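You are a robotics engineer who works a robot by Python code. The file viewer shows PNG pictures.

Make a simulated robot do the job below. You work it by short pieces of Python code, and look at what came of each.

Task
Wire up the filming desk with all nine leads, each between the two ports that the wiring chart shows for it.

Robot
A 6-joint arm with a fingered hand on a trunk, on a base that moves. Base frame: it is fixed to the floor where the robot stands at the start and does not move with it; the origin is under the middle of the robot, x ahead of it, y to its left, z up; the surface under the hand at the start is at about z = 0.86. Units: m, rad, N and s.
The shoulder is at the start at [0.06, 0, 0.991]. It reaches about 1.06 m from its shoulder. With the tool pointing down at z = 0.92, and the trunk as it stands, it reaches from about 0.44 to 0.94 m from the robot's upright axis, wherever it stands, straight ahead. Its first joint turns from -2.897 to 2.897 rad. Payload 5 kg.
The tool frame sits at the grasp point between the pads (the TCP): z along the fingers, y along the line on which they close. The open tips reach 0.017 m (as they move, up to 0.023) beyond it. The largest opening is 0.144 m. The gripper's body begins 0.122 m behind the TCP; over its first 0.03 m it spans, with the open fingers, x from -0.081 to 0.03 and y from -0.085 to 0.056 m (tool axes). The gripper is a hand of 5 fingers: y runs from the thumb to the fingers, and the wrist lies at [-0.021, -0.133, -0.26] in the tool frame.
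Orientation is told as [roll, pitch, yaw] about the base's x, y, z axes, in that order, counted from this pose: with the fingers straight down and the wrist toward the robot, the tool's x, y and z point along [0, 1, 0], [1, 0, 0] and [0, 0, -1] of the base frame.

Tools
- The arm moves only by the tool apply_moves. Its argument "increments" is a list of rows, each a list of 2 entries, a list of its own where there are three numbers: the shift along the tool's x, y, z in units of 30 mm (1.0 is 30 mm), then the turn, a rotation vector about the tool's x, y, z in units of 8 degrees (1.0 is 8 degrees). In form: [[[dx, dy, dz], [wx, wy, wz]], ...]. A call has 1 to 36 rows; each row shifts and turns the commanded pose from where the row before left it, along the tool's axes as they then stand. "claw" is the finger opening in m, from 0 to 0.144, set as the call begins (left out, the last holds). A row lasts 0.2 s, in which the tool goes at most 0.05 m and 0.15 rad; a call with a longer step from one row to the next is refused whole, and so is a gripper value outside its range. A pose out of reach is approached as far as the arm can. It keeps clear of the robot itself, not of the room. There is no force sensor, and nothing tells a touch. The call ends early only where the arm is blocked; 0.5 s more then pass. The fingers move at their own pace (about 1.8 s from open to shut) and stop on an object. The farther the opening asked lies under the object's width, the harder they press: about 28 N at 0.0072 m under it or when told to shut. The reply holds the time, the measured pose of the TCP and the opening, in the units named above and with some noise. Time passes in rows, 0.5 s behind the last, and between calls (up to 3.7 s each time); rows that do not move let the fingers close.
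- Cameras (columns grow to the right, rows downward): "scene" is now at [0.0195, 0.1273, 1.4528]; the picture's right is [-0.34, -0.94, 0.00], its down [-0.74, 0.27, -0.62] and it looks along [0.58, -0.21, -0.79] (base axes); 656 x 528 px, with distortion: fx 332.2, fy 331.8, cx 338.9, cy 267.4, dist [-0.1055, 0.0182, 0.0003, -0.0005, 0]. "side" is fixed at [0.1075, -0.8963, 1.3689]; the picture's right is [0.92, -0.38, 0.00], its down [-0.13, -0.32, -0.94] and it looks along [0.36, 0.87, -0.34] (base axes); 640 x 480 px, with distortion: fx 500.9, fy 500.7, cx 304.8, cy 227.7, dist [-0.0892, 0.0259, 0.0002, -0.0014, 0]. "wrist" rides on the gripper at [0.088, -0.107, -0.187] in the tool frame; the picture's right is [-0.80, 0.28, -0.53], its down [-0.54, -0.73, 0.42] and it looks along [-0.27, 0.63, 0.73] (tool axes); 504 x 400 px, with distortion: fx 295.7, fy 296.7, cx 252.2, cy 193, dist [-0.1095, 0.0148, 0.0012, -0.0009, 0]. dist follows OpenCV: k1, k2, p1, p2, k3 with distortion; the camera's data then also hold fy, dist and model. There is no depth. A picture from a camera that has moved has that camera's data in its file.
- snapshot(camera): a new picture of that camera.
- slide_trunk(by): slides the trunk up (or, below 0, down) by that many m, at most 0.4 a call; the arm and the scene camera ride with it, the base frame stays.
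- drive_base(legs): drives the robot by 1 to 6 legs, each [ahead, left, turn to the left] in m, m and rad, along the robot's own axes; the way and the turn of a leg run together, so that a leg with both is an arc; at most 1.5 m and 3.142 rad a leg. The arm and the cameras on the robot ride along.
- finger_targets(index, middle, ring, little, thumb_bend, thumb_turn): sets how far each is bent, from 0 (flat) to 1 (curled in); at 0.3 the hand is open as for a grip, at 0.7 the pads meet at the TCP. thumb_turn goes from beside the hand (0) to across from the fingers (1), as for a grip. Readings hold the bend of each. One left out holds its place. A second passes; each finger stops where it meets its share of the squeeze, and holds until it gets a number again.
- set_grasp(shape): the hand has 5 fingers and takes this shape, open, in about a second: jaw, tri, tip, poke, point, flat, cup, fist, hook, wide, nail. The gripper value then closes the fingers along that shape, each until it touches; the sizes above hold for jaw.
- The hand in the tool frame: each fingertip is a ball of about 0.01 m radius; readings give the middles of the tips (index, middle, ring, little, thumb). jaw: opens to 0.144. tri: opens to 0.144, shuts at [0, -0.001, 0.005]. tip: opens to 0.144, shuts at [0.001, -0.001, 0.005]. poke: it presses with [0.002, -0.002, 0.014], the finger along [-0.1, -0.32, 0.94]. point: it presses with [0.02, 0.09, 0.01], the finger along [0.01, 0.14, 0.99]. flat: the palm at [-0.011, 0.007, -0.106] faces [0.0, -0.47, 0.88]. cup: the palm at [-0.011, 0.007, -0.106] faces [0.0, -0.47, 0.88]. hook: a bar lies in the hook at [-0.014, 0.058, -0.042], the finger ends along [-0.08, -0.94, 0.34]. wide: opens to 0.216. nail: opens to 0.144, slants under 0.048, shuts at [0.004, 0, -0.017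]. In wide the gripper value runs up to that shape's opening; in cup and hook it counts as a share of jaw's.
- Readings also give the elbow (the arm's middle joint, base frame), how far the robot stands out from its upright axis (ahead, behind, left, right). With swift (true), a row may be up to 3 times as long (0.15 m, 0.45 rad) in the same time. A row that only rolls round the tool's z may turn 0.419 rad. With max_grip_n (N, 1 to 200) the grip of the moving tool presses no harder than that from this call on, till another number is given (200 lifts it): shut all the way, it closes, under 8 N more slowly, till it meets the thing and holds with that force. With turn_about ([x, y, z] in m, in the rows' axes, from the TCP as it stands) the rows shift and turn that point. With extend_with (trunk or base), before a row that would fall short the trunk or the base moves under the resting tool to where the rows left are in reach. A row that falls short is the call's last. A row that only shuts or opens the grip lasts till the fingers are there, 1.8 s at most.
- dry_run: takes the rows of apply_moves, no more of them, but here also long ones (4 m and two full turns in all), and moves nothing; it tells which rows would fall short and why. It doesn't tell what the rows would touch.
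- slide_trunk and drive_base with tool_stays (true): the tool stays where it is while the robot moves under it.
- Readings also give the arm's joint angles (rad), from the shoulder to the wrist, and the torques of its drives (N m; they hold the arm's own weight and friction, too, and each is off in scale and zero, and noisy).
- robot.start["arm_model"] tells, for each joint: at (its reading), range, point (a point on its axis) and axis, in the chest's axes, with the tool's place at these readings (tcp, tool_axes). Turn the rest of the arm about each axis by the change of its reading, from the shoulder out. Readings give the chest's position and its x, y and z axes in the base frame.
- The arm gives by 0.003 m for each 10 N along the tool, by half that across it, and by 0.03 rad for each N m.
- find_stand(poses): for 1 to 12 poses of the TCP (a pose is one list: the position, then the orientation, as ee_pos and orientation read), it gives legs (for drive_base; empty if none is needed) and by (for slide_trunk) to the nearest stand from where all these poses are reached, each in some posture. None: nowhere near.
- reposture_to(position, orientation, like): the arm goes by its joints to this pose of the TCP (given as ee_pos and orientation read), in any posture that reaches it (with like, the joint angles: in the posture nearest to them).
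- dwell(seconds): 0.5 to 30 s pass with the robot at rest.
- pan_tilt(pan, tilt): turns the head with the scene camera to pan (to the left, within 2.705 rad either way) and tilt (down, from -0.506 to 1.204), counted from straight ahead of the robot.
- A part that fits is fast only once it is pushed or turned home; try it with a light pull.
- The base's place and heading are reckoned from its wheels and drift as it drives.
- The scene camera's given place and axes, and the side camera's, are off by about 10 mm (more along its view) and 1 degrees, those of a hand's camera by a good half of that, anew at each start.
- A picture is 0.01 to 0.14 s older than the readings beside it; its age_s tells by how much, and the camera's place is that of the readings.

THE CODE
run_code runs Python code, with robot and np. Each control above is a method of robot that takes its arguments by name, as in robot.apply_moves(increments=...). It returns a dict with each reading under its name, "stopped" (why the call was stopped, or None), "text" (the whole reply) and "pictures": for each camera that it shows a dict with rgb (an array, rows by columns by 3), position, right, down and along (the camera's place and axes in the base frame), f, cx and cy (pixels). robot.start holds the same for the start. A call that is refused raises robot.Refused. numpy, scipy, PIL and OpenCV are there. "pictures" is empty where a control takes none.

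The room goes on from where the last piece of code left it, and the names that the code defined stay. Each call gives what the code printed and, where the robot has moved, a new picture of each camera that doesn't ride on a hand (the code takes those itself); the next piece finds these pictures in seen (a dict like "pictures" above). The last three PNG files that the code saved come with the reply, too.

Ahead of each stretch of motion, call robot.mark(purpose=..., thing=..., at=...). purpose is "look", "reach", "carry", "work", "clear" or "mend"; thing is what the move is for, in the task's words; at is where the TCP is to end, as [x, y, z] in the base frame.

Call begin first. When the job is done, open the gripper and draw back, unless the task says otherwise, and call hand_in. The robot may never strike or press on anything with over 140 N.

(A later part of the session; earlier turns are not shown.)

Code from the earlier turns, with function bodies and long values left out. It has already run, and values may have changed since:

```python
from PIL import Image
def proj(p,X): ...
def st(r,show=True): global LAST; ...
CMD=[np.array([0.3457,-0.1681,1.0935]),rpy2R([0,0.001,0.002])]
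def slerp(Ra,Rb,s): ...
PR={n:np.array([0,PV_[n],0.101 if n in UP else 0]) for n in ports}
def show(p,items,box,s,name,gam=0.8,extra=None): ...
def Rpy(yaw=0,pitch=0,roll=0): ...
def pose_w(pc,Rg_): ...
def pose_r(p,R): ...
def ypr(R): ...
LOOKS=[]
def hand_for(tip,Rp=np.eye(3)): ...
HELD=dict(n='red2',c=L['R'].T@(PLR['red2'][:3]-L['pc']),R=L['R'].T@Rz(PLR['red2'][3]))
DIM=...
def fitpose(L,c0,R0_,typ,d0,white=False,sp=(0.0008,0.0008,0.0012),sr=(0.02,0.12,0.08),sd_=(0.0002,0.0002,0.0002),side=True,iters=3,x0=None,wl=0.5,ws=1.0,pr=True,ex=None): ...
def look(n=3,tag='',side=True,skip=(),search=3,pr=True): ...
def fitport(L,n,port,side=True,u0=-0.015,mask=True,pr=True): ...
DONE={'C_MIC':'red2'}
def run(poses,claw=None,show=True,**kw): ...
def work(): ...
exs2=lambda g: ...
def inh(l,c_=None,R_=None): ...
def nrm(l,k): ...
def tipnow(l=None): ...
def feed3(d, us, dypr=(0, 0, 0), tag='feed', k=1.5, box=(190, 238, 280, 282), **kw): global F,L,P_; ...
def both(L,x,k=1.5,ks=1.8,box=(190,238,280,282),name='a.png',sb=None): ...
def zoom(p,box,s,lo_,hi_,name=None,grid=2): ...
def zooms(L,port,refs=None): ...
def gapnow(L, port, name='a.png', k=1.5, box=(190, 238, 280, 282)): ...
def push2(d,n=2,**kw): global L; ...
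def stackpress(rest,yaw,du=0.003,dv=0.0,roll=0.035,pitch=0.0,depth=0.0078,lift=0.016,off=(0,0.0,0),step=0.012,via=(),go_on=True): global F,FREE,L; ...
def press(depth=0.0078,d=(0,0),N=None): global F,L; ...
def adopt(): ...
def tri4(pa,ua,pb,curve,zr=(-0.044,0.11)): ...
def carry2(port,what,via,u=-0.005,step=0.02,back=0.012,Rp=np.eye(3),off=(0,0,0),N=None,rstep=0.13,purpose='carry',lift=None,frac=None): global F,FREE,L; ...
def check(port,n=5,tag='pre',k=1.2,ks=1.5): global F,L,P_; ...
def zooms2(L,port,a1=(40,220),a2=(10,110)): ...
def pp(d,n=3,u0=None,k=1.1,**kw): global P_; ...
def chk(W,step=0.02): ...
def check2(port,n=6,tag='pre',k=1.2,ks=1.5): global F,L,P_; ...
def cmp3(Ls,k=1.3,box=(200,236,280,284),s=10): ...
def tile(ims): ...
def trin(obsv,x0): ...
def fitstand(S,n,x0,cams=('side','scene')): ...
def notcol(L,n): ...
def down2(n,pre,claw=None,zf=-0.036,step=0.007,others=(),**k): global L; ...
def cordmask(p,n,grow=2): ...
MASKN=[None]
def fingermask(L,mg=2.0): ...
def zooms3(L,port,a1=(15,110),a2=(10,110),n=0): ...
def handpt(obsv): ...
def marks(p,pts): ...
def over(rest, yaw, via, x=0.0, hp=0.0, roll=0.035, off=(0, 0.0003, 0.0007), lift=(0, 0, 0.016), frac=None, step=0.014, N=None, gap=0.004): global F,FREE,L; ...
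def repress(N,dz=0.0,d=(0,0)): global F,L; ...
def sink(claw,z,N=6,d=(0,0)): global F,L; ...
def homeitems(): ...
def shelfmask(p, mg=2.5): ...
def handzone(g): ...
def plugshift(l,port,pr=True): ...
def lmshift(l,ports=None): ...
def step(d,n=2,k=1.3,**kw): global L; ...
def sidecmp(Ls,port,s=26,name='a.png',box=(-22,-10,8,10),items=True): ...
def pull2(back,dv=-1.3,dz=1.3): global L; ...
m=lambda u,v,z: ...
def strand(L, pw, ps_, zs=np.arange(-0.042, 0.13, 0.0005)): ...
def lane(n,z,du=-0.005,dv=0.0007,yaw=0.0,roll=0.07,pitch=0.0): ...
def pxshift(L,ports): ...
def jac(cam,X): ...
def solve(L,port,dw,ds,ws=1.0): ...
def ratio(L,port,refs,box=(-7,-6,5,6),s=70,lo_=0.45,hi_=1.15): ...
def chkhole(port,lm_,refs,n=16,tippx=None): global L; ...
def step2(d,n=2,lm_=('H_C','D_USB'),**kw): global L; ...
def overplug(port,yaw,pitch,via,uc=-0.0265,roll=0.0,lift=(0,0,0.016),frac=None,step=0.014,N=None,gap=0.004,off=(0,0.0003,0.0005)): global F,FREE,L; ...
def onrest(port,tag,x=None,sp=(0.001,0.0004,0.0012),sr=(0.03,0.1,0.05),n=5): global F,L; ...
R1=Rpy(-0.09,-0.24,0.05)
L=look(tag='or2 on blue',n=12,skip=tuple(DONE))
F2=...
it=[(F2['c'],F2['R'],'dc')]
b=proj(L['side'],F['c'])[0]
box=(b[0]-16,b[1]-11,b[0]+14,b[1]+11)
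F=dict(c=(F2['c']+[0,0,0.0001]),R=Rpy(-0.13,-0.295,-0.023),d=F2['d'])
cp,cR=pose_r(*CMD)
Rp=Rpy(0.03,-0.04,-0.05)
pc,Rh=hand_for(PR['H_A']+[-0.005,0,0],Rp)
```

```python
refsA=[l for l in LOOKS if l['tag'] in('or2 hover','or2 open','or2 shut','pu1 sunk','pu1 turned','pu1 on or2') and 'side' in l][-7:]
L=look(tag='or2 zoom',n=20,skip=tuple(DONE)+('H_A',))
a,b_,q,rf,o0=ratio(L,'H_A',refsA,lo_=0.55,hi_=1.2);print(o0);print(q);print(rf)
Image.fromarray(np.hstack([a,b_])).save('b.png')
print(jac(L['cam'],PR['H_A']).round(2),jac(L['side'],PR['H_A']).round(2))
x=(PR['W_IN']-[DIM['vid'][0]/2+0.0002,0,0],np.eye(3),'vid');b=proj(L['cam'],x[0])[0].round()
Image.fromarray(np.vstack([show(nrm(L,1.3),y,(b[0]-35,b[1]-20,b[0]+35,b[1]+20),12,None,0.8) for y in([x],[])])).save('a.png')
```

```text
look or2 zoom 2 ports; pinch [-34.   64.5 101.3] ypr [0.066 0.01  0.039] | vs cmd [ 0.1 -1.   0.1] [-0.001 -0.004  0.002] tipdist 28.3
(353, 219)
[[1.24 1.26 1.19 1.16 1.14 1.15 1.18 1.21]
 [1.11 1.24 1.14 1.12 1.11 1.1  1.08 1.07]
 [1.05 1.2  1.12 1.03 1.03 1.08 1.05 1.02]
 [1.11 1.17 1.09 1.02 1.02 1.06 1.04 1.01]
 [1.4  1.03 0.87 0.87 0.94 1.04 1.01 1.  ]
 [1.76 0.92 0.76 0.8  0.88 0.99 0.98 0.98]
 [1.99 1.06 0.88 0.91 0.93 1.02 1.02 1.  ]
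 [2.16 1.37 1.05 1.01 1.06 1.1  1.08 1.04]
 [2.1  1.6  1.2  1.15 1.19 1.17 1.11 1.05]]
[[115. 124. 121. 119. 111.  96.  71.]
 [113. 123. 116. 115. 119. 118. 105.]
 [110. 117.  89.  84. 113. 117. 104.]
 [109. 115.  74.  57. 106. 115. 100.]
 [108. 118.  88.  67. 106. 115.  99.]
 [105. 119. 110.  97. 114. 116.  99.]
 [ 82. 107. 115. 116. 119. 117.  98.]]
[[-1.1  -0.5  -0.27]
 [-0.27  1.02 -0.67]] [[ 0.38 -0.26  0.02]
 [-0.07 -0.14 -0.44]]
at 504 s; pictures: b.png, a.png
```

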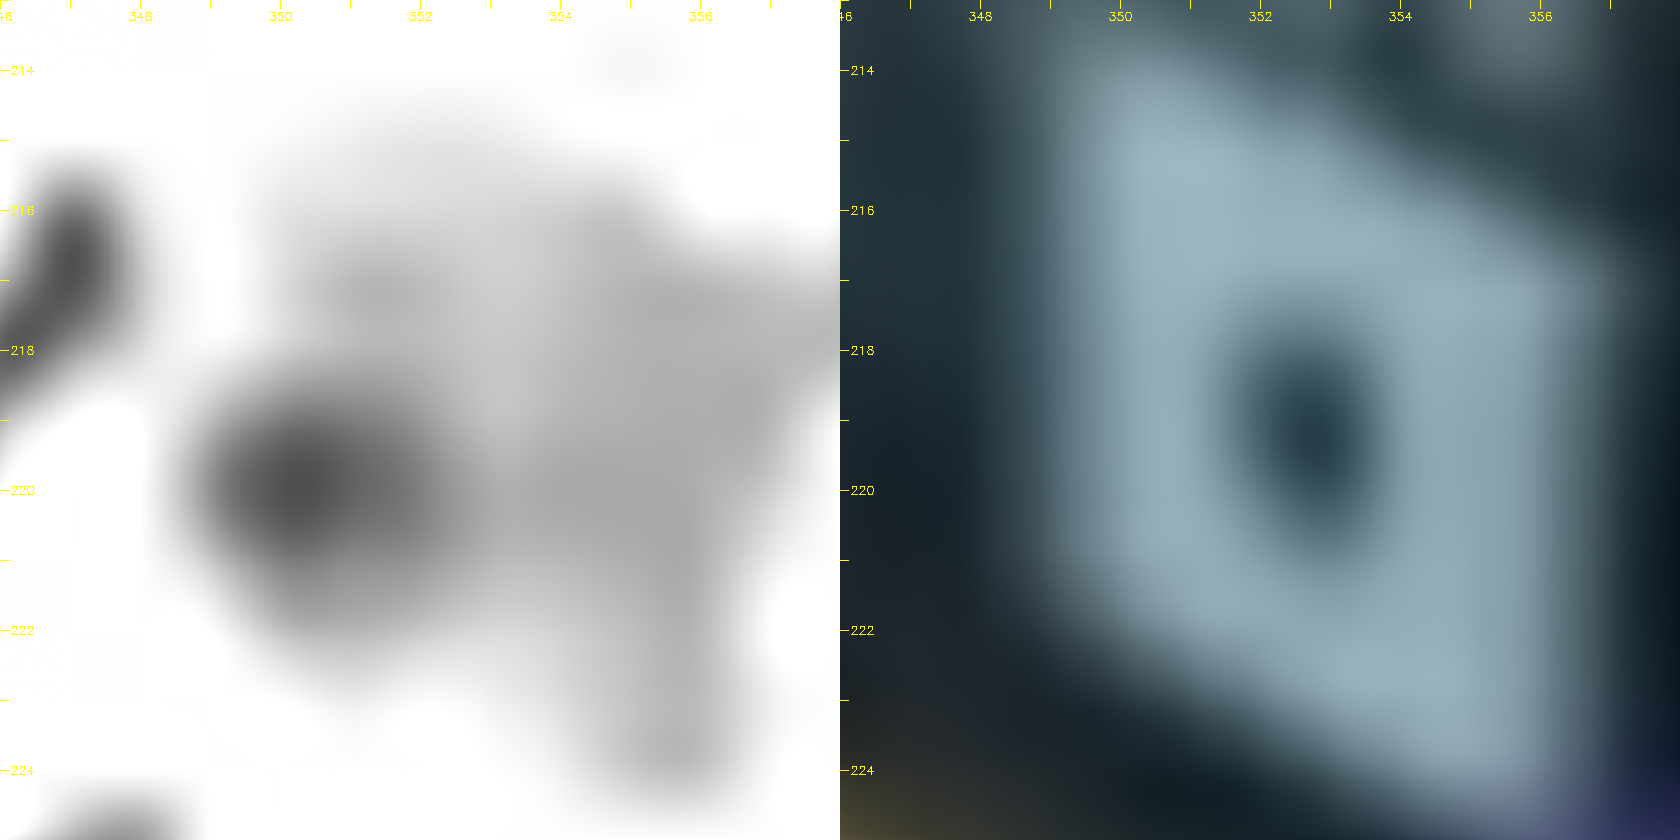

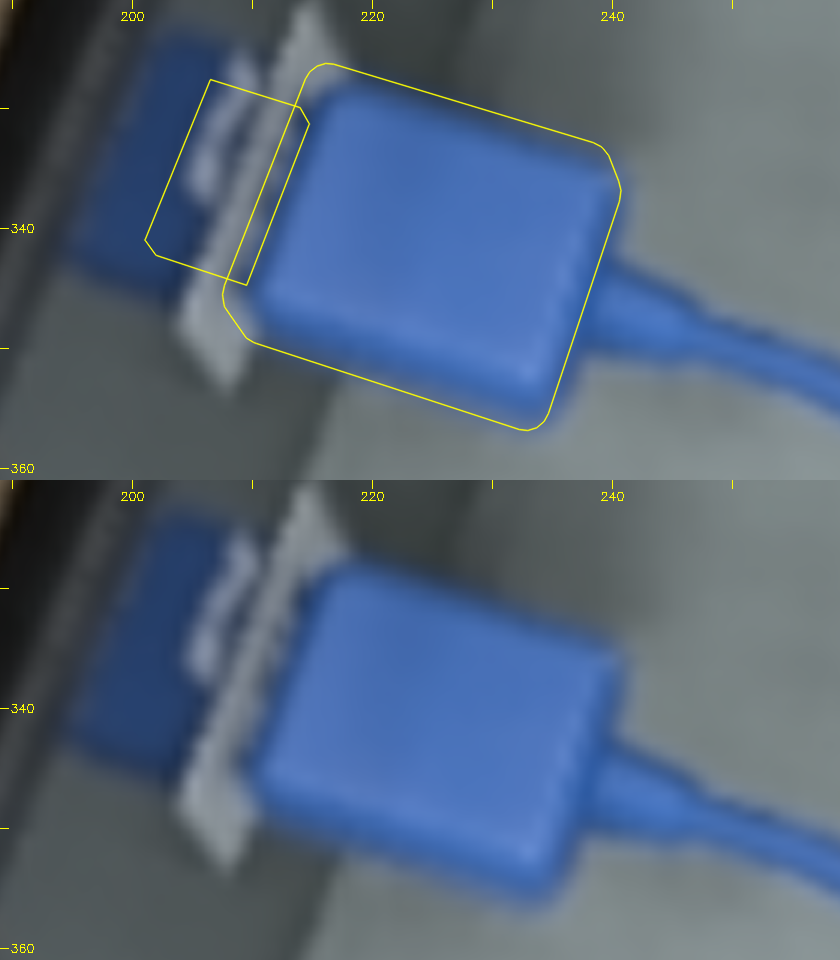

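```python
feed3((-0.6,1.0),(1.0,2.0,2.9),dypr=(-0.02,0,0))
L=look(tag='or2 zoom',n=20,skip=tuple(DONE)+('H_A',))
a,b_,q,rf,o0=ratio(L,'H_A',refsA,lo_=0.55,hi_=1.2);print(q,proj(L['cam'],PR['H_A'])[0])
Image.fromarray(np.hstack([a,zoom(L['cam'],(194,243,224,273),28,30,150)])).save('b.png')
```

```text
look or2 feed 0 ports; pinch [-32.8  64.7 102.6] ypr [0.051 0.013 0.04 ] | vs cmd [-1.7 -0.7  0.4] [ 0.004 -0.001  0.003] tipdist 28.3
[] force [-0.2 -0.4 -0. ] cmd [-31.2  65.4 102.2]
tip [-3.8 -0.7  1.4] [ 0.013 -0.041 -0.047]
look or2 zoom 0 ports; pinch [-32.8  64.7 102.6] ypr [0.051 0.013 0.04 ] | vs cmd [-1.7 -0.7  0.4] [ 0.004 -0.001  0.003] tipdist 28.3
[[0.92 1.15 1.2  1.14 1.13 1.16 1.25 1.17]
 [0.65 0.94 1.1  1.09 1.02 1.05 1.11 1.06]
 [0.65 0.78 0.97 1.07 1.06 1.03 1.04 1.02]
 [1.05 0.89 0.86 0.89 1.03 1.02 0.97 0.99]
 [1.77 0.96 0.71 0.78 1.04 1.06 0.93 0.98]
 [2.23 1.17 0.88 0.92 1.   1.   0.97 1.01]
 [2.27 1.36 1.09 1.04 1.   1.03 1.05 1.04]
 [2.28 1.7  1.3  1.13 1.13 1.16 1.14 1.08]
 [1.81 1.51 1.4  1.28 1.26 1.23 1.19 1.12]] [203.5776 257.3334]
at 505 s; pictures: scene, side, a.png, b.png
```

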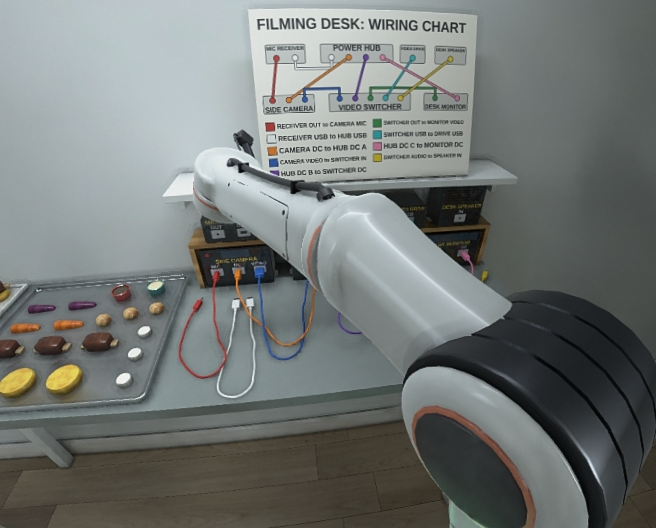

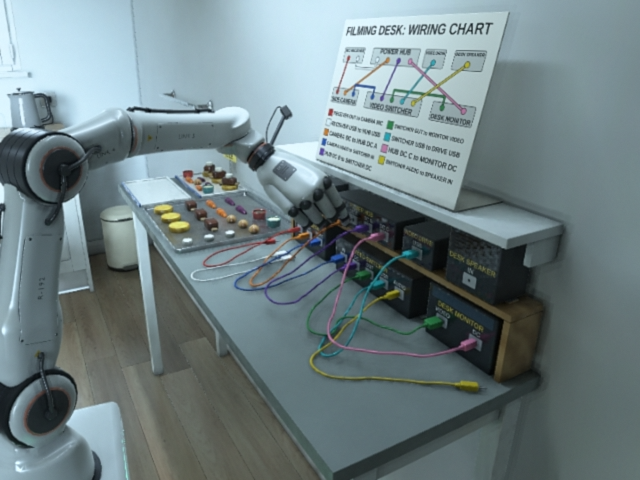

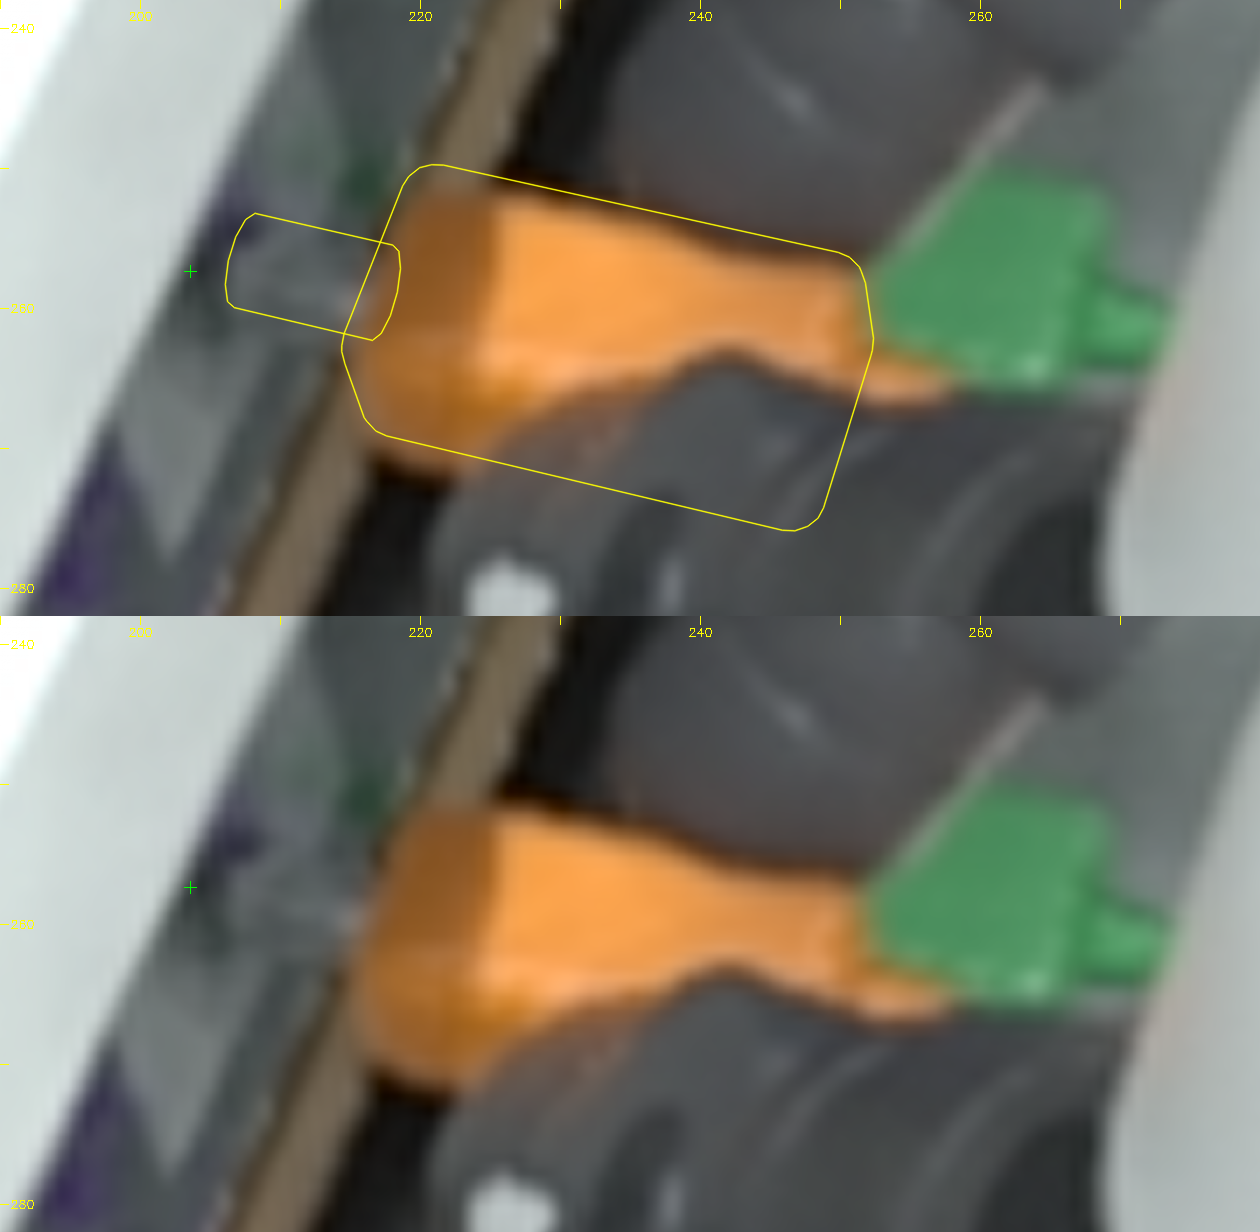

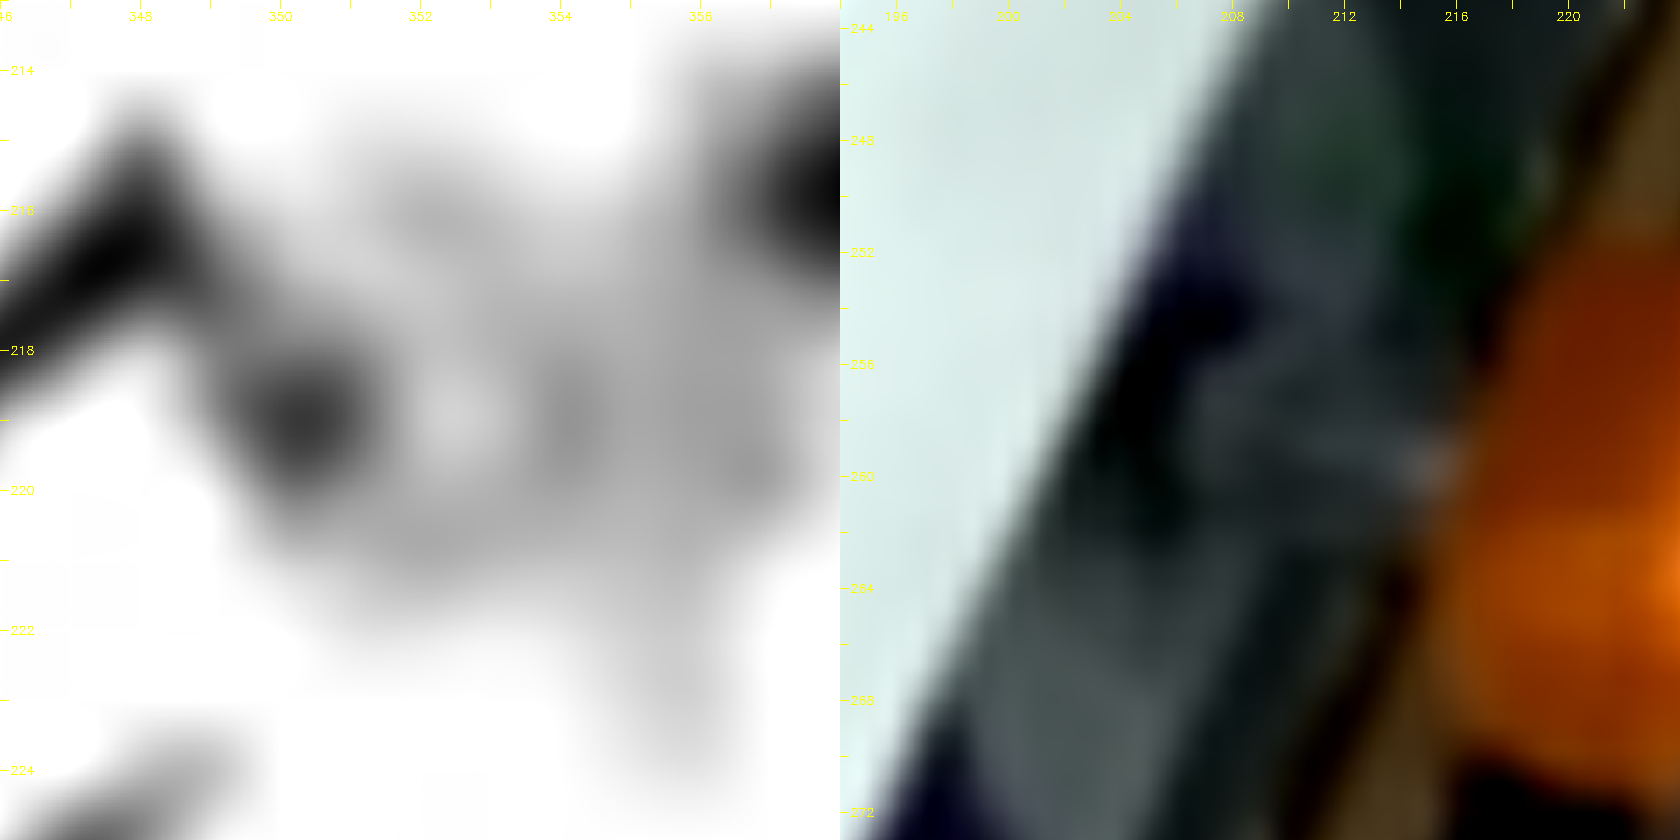

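```python
HELD['c0']=L['R'].T@(F['c']-L['pc']);work();step2((3.6,0.0,-0.7),n=3,lm_=('H_B','H_C'));Lp=[L]
```

```text
look or2 push 0 ports; pinch [-27.6  63.9 103.4] ypr [0.048 0.012 0.039] | vs cmd [-0.  -1.6  1.9] [ 0.001 -0.002  0.003] tipdist 28.3
force [2.6 0.9 0.3] cmd [-27.6  65.4 101.5] [0.0008, 0.0122, 0.0059] [-0.0001, -0.016, 0.0038]
H_B [ 0.88 -1.28]
H_C [ 0.17 -0.47]
at 506 s; pictures: scene, side, b.png
```

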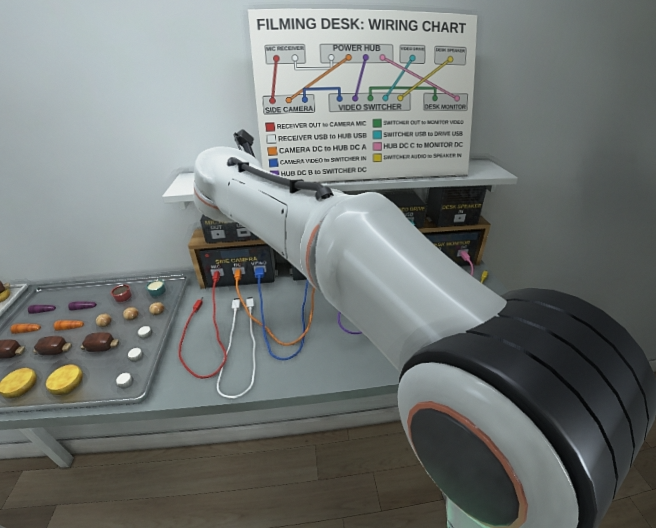

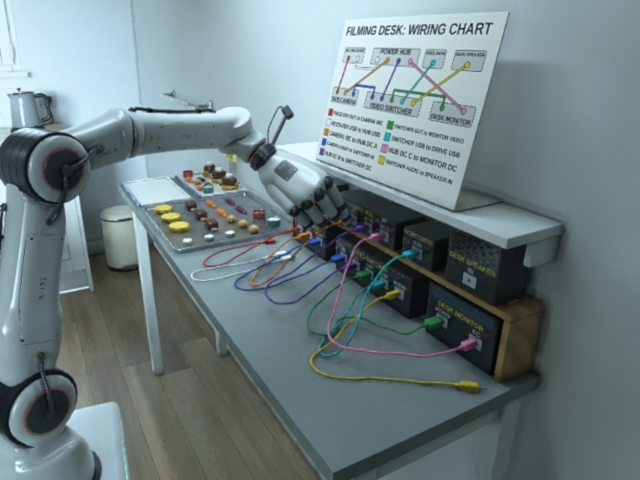

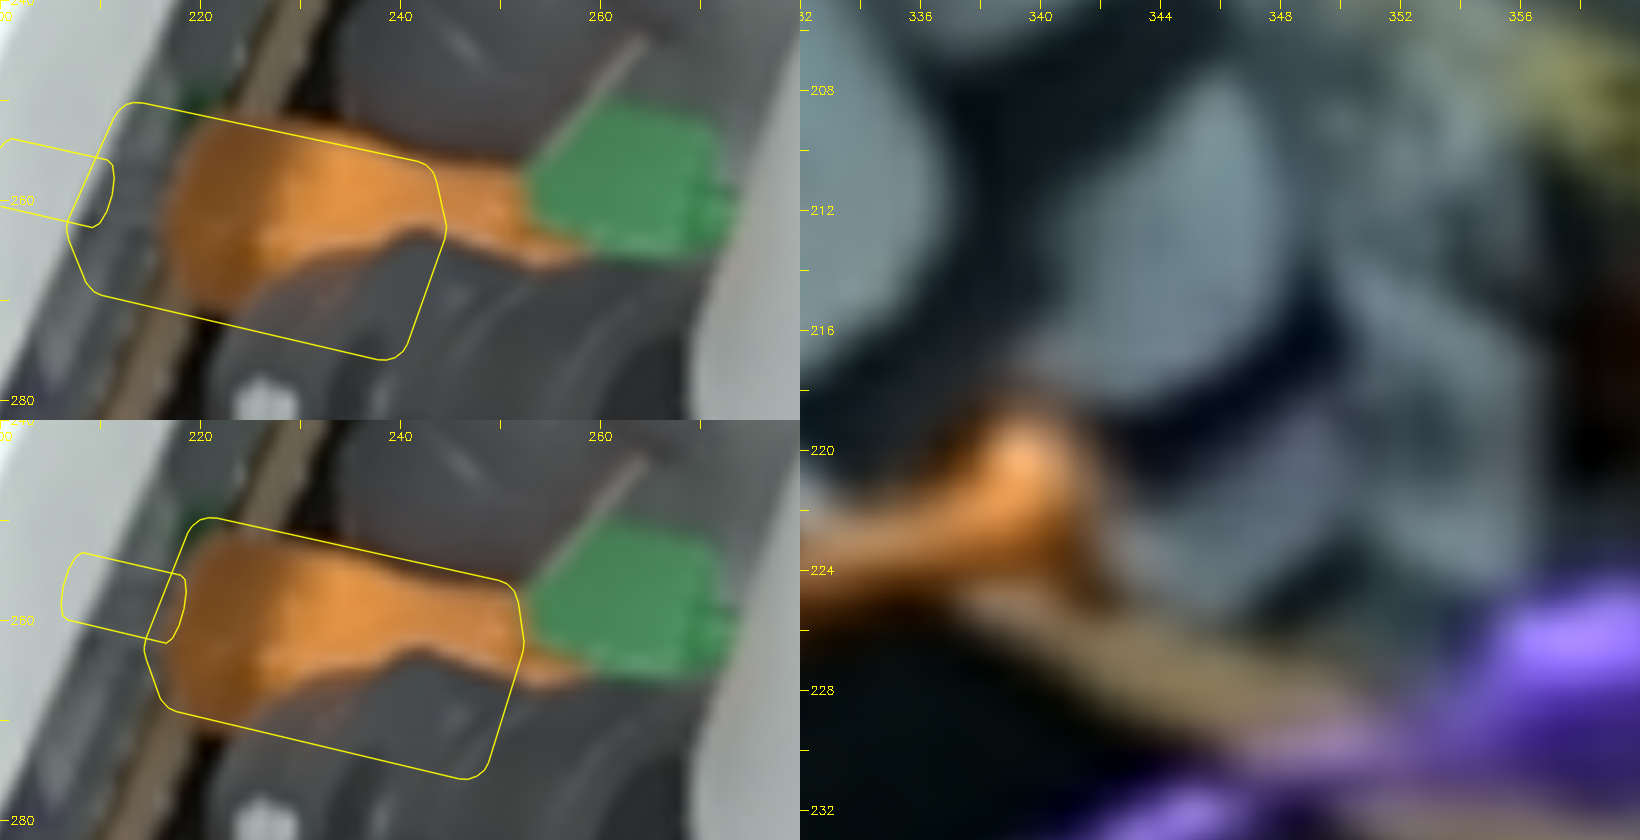

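```python
step2((5,0.5,-0.6),n=3,lm_=('H_B','H_C'));Lp.append(L)
```

```text
look or2 push 0 ports; pinch [-25.5  65.5 102.8] ypr [0.047 0.011 0.039] | vs cmd [-2.9 -0.4  1.8] [ 0.    -0.002  0.002] tipdist 28.2
force [ 8.2  1.9 -0.9] cmd [-22.6  65.9 100.9] [0.0025, 0.0136, 0.0067] [0.0, -0.0144, 0.0042]
H_B [0.38 0.88]
H_C [0.59 1.14]
at 507 s; pictures: scene, side, b.png
```

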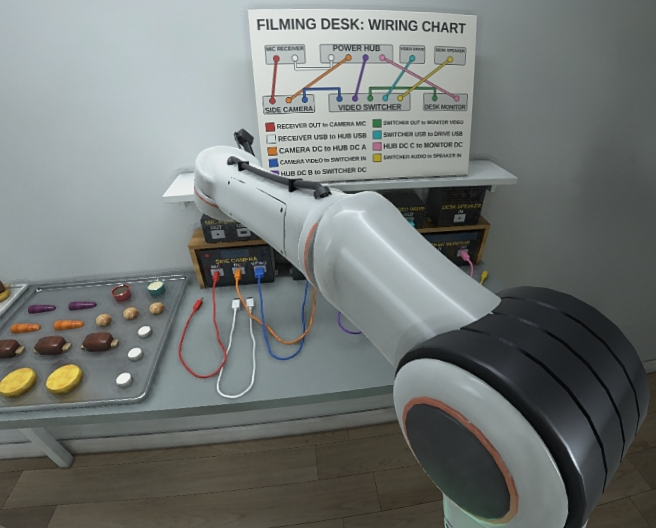

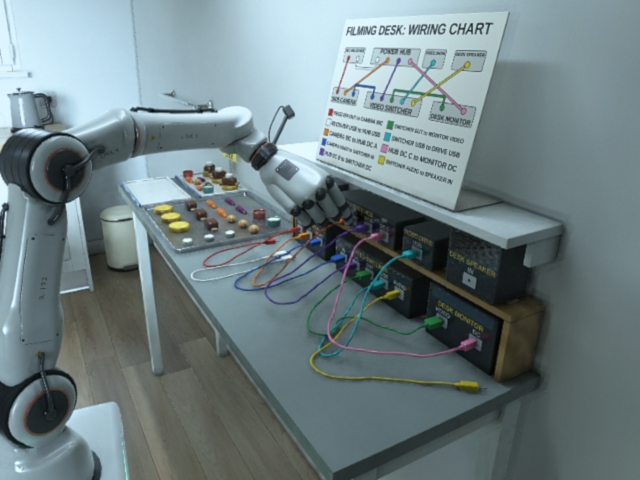

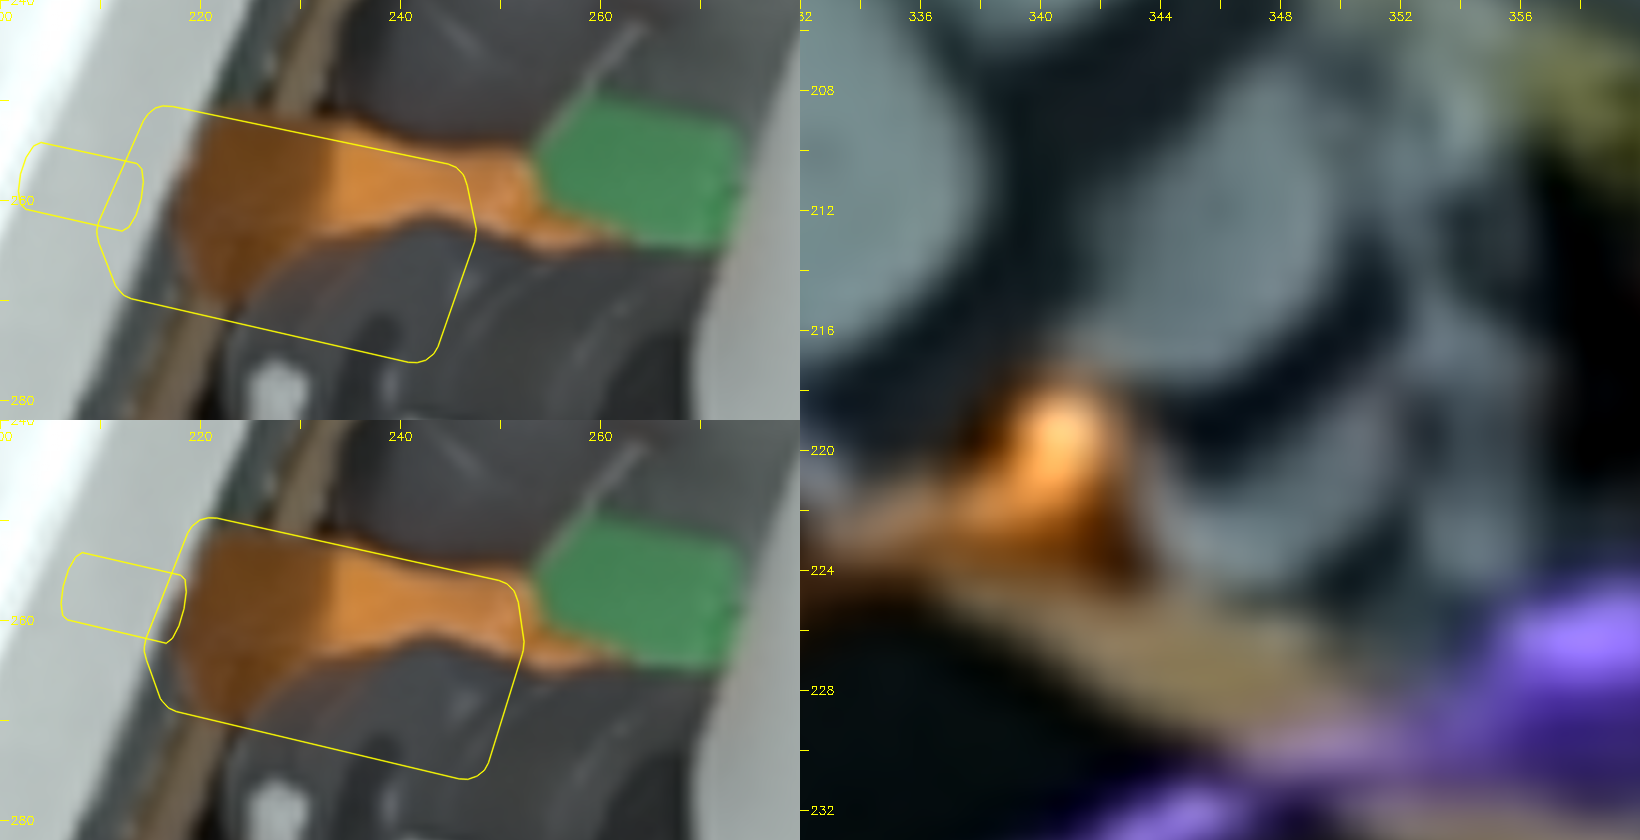

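```python
step2((4.5,1.8,-1.4),n=3,lm_=('H_B','H_C'));Lp.append(L)
```

```text
look or2 push 0 ports; pinch [-22.6  66.8 102.5] ypr [0.045 0.014 0.04 ] | vs cmd [-4.5 -0.9  3. ] [-0.002  0.     0.003] tipdist 27.3
force [11.6  2.9 -2.4] cmd [-18.1  67.7  99.5] [0.0025, 0.0136, 0.0067] [-0.0006, -0.0134, 0.0046]
H_B [-0.21  0.56]
H_C [0.76 0.94]
at 508 s; pictures: scene, side, b.png
```

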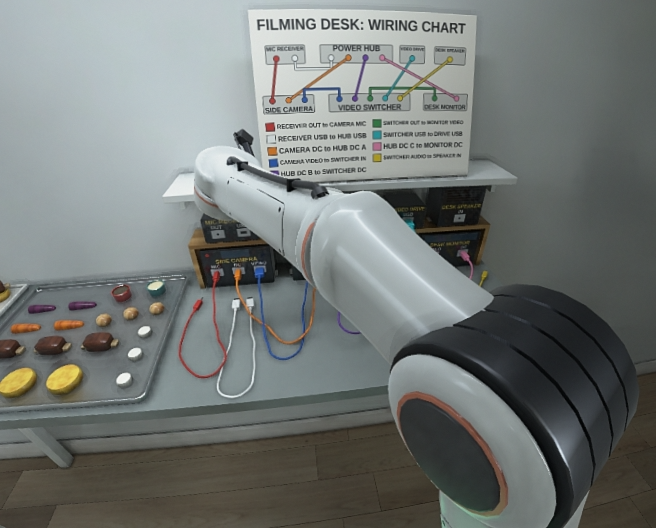

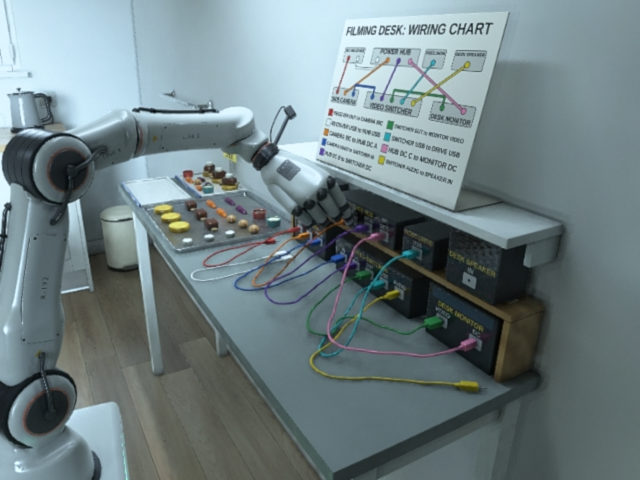

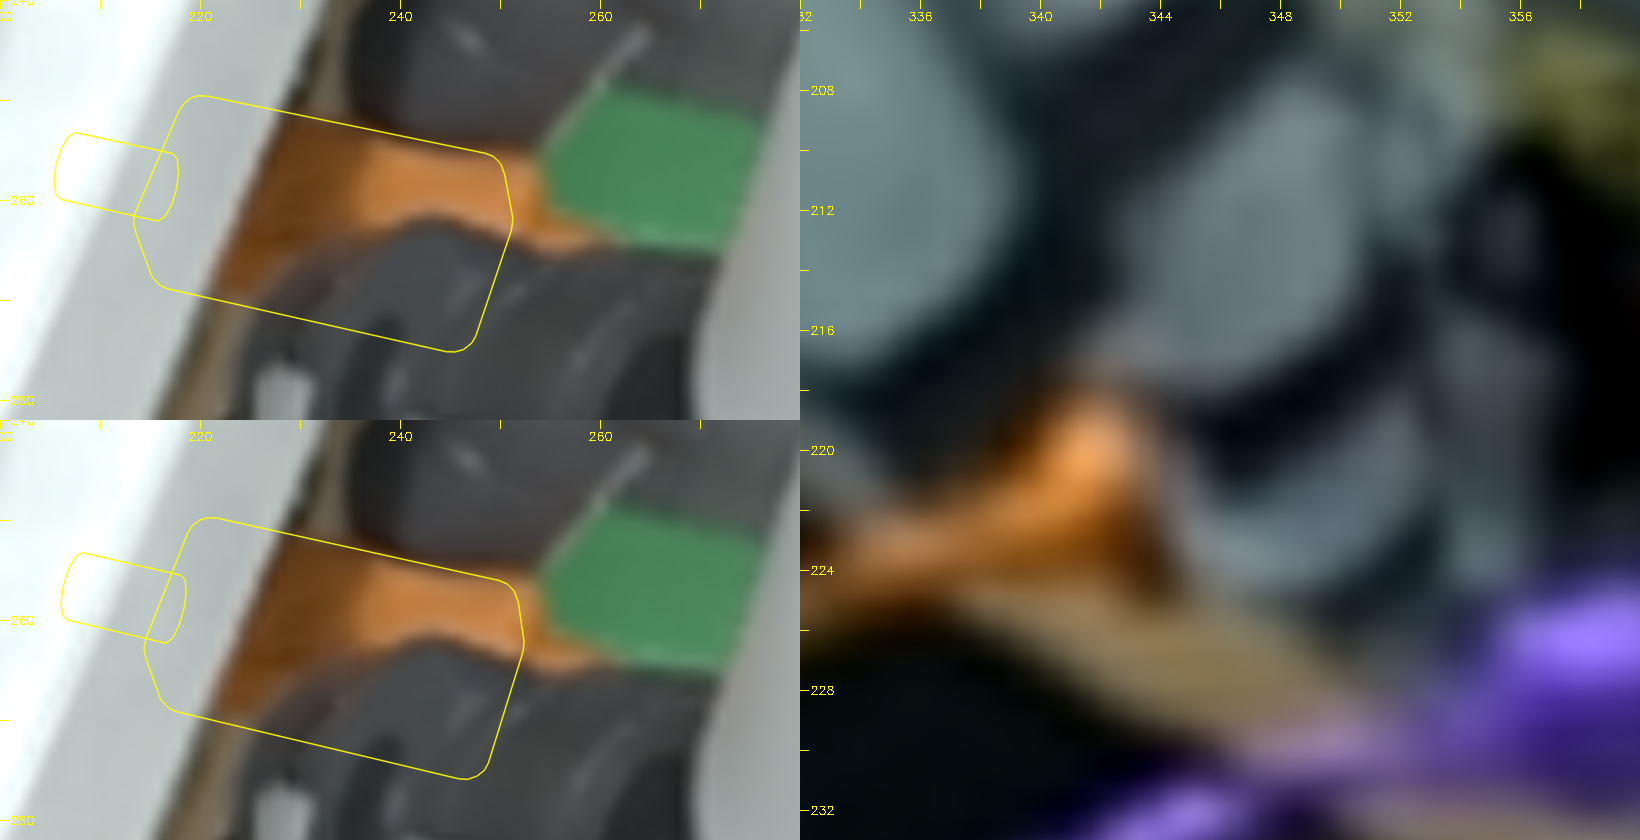

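```python
step2((5,0.5,-0.5),n=3,lm_=('H_C','D_USB'));Lp.append(L)
```

```text
look or2 push 0 ports; pinch [-19.5  66.  101.8] ypr [0.044 0.013 0.039] | vs cmd [-6.4 -2.3  2.8] [-0.003 -0.001  0.002] tipdist 27.2
force [16.8  3.7 -4.3] cmd [-13.1  68.2  99. ] [0.0025, 0.0136, 0.0067] [-0.0004, -0.0133, 0.0038]
H_C [0.03 0.65]
D_USB [0.71 0.33]
at 509 s; pictures: scene, side, b.png
```

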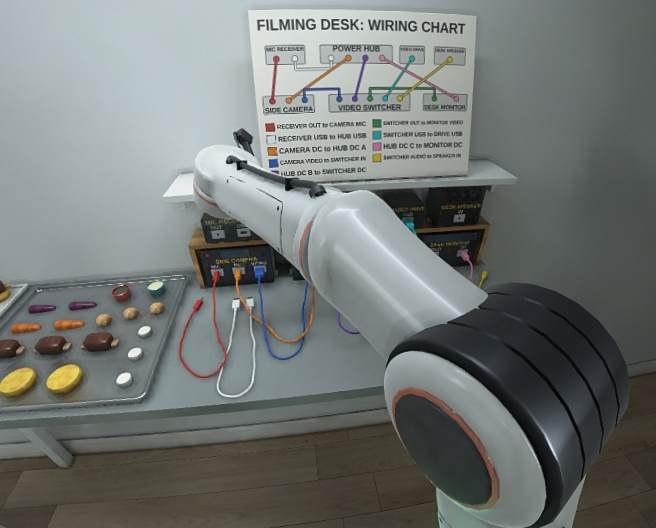

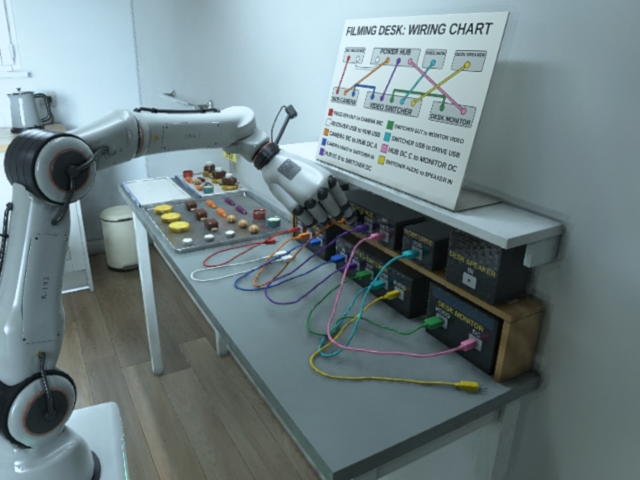

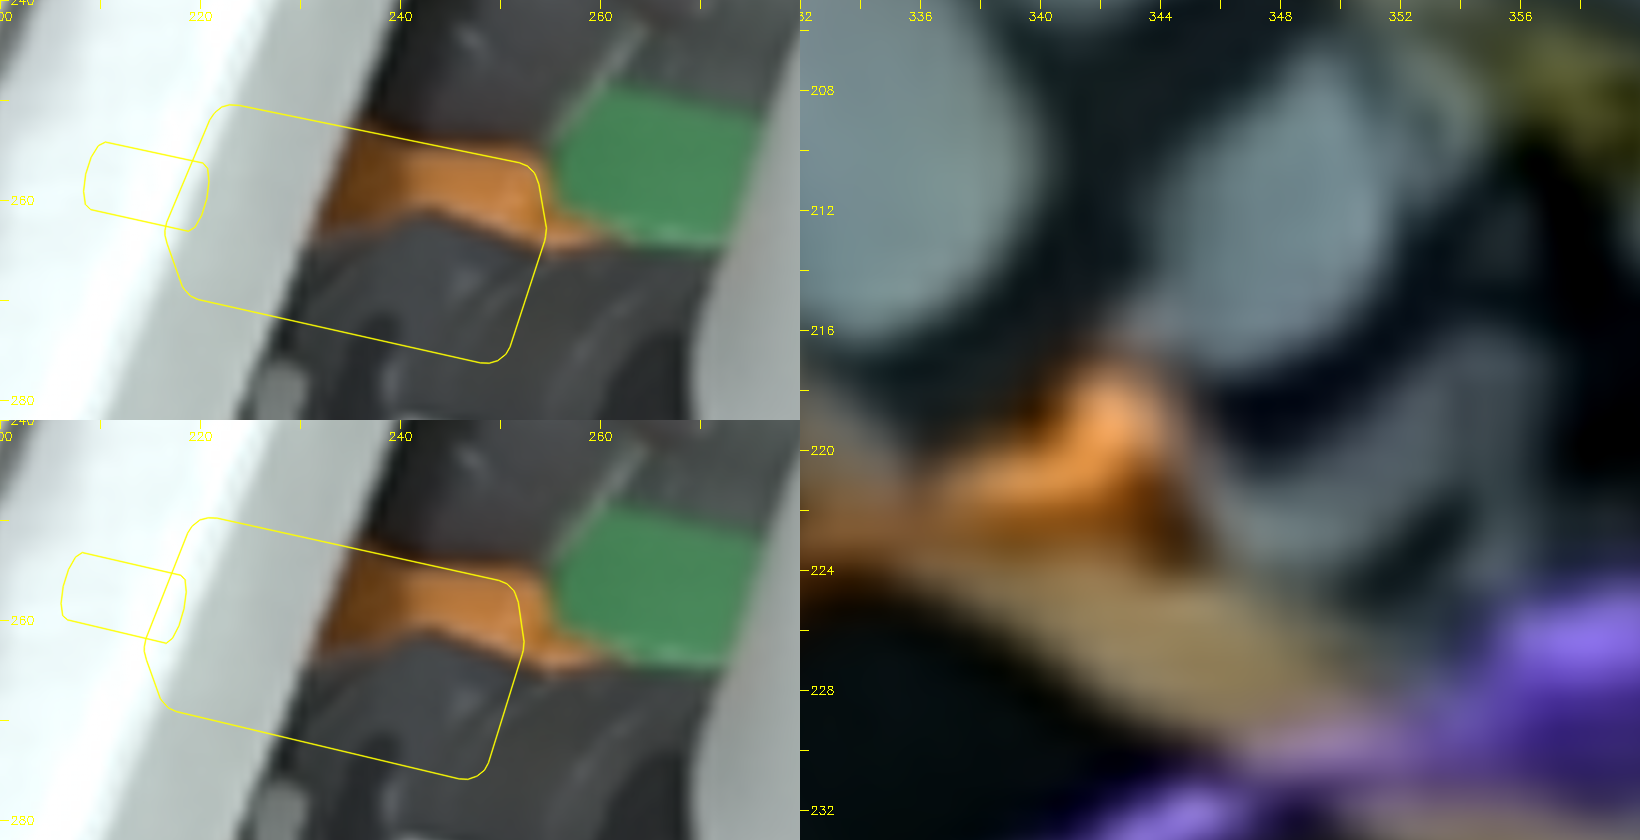

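```python
step2((2.5,0.8,-1.1),n=2,lm_=('H_C','D_USB'));Lp.append(L)
```

```text
look or2 push 0 ports; pinch [-17.9  66.3 104. ] ypr [0.042 0.011 0.041] | vs cmd [-7.4 -2.7  6.1] [-0.004 -0.002  0.004] tipdist 29.0
force [18.8  2.4 -6.4] cmd [-10.6  69.   97.9] [0.001, 0.0143, 0.0066] [-0.0028, -0.0144, 0.0044]
H_C [-0.27 -0.67]
D_USB [ 0.76 -0.78]
at 510 s; pictures: scene, side, b.png
```

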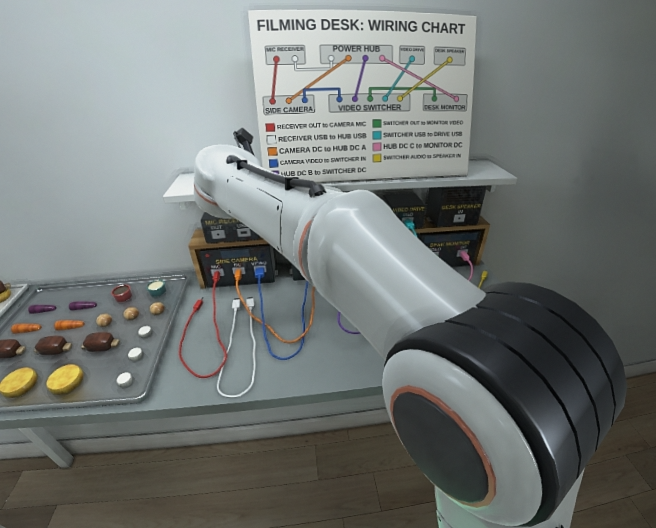

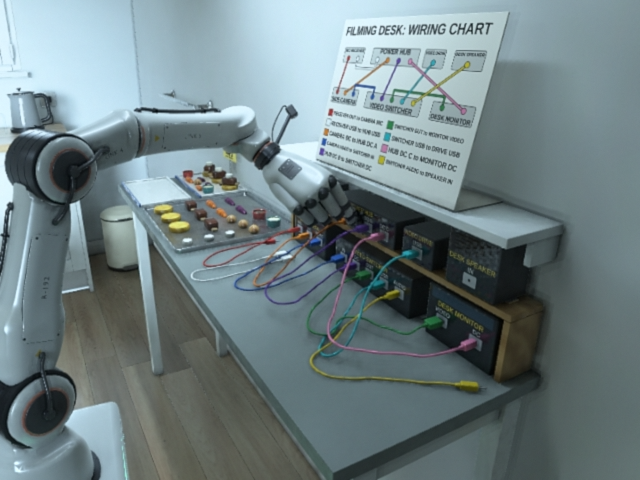

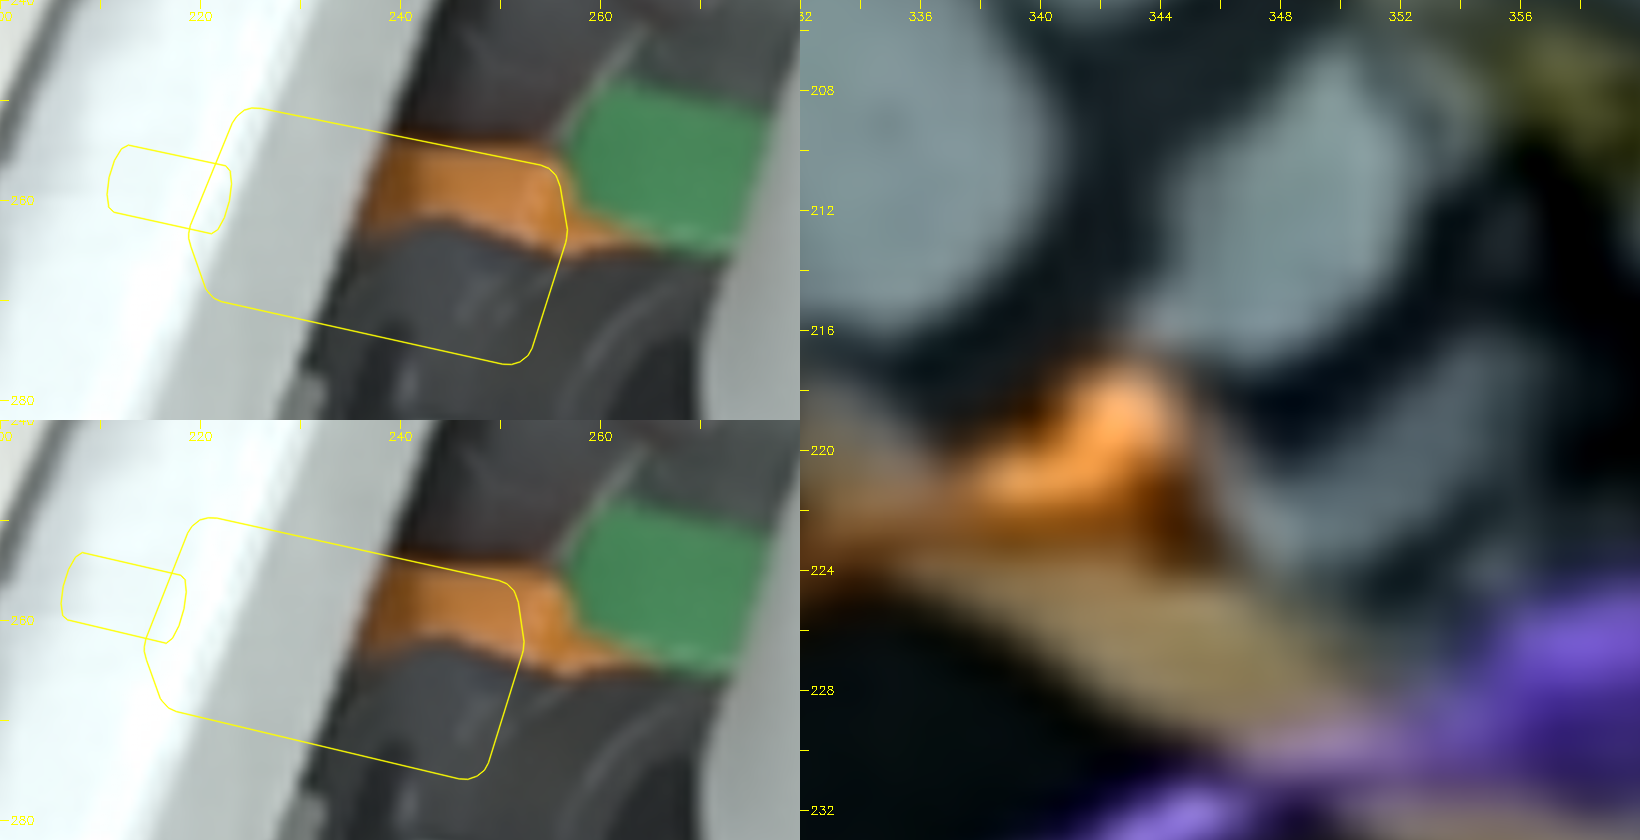

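```python
pull2(11,dv=-3.0,dz=3.0);Lp.append(L)
o=pxshift(L,('H_B','H_C','D_USB'));sh=o[:2].mean(0);x=(PR['H_A']-[DIM['dc'][0]/2+0.0002,0,0],np.eye(3),'dc')
p=nrm(L,1.3);p['cx']+=sh[0];p['cy']+=sh[1];x2=(PR['H_B']-[DIM['dc'][0]/2+0.0002,0,0],np.eye(3),'dc')
show(p,[x,x2],(200,190,280,282),12,'b.png',0.8)
sidecmp(Lp[-4:],'H_A')
```

```text
look or2 pull 0 ports; pinch [-20.6  66.6 101.3] ypr [0.052 0.009 0.038] | vs cmd [0.9 0.5 0.4] [ 0.005 -0.004  0.001] tipdist 28.1
force [-2.7 -1.4 -2. ] cmd [-21.6  66.  100.9] [0.0019, 0.0129, 0.0061] [-0.0003, -0.015, 0.0039]
H_B [-0.35  0.9 ]
H_C [-0.15  1.38]
D_USB [0.24 0.67]
at 510 s; pictures: scene, side, b.png, a.png
```

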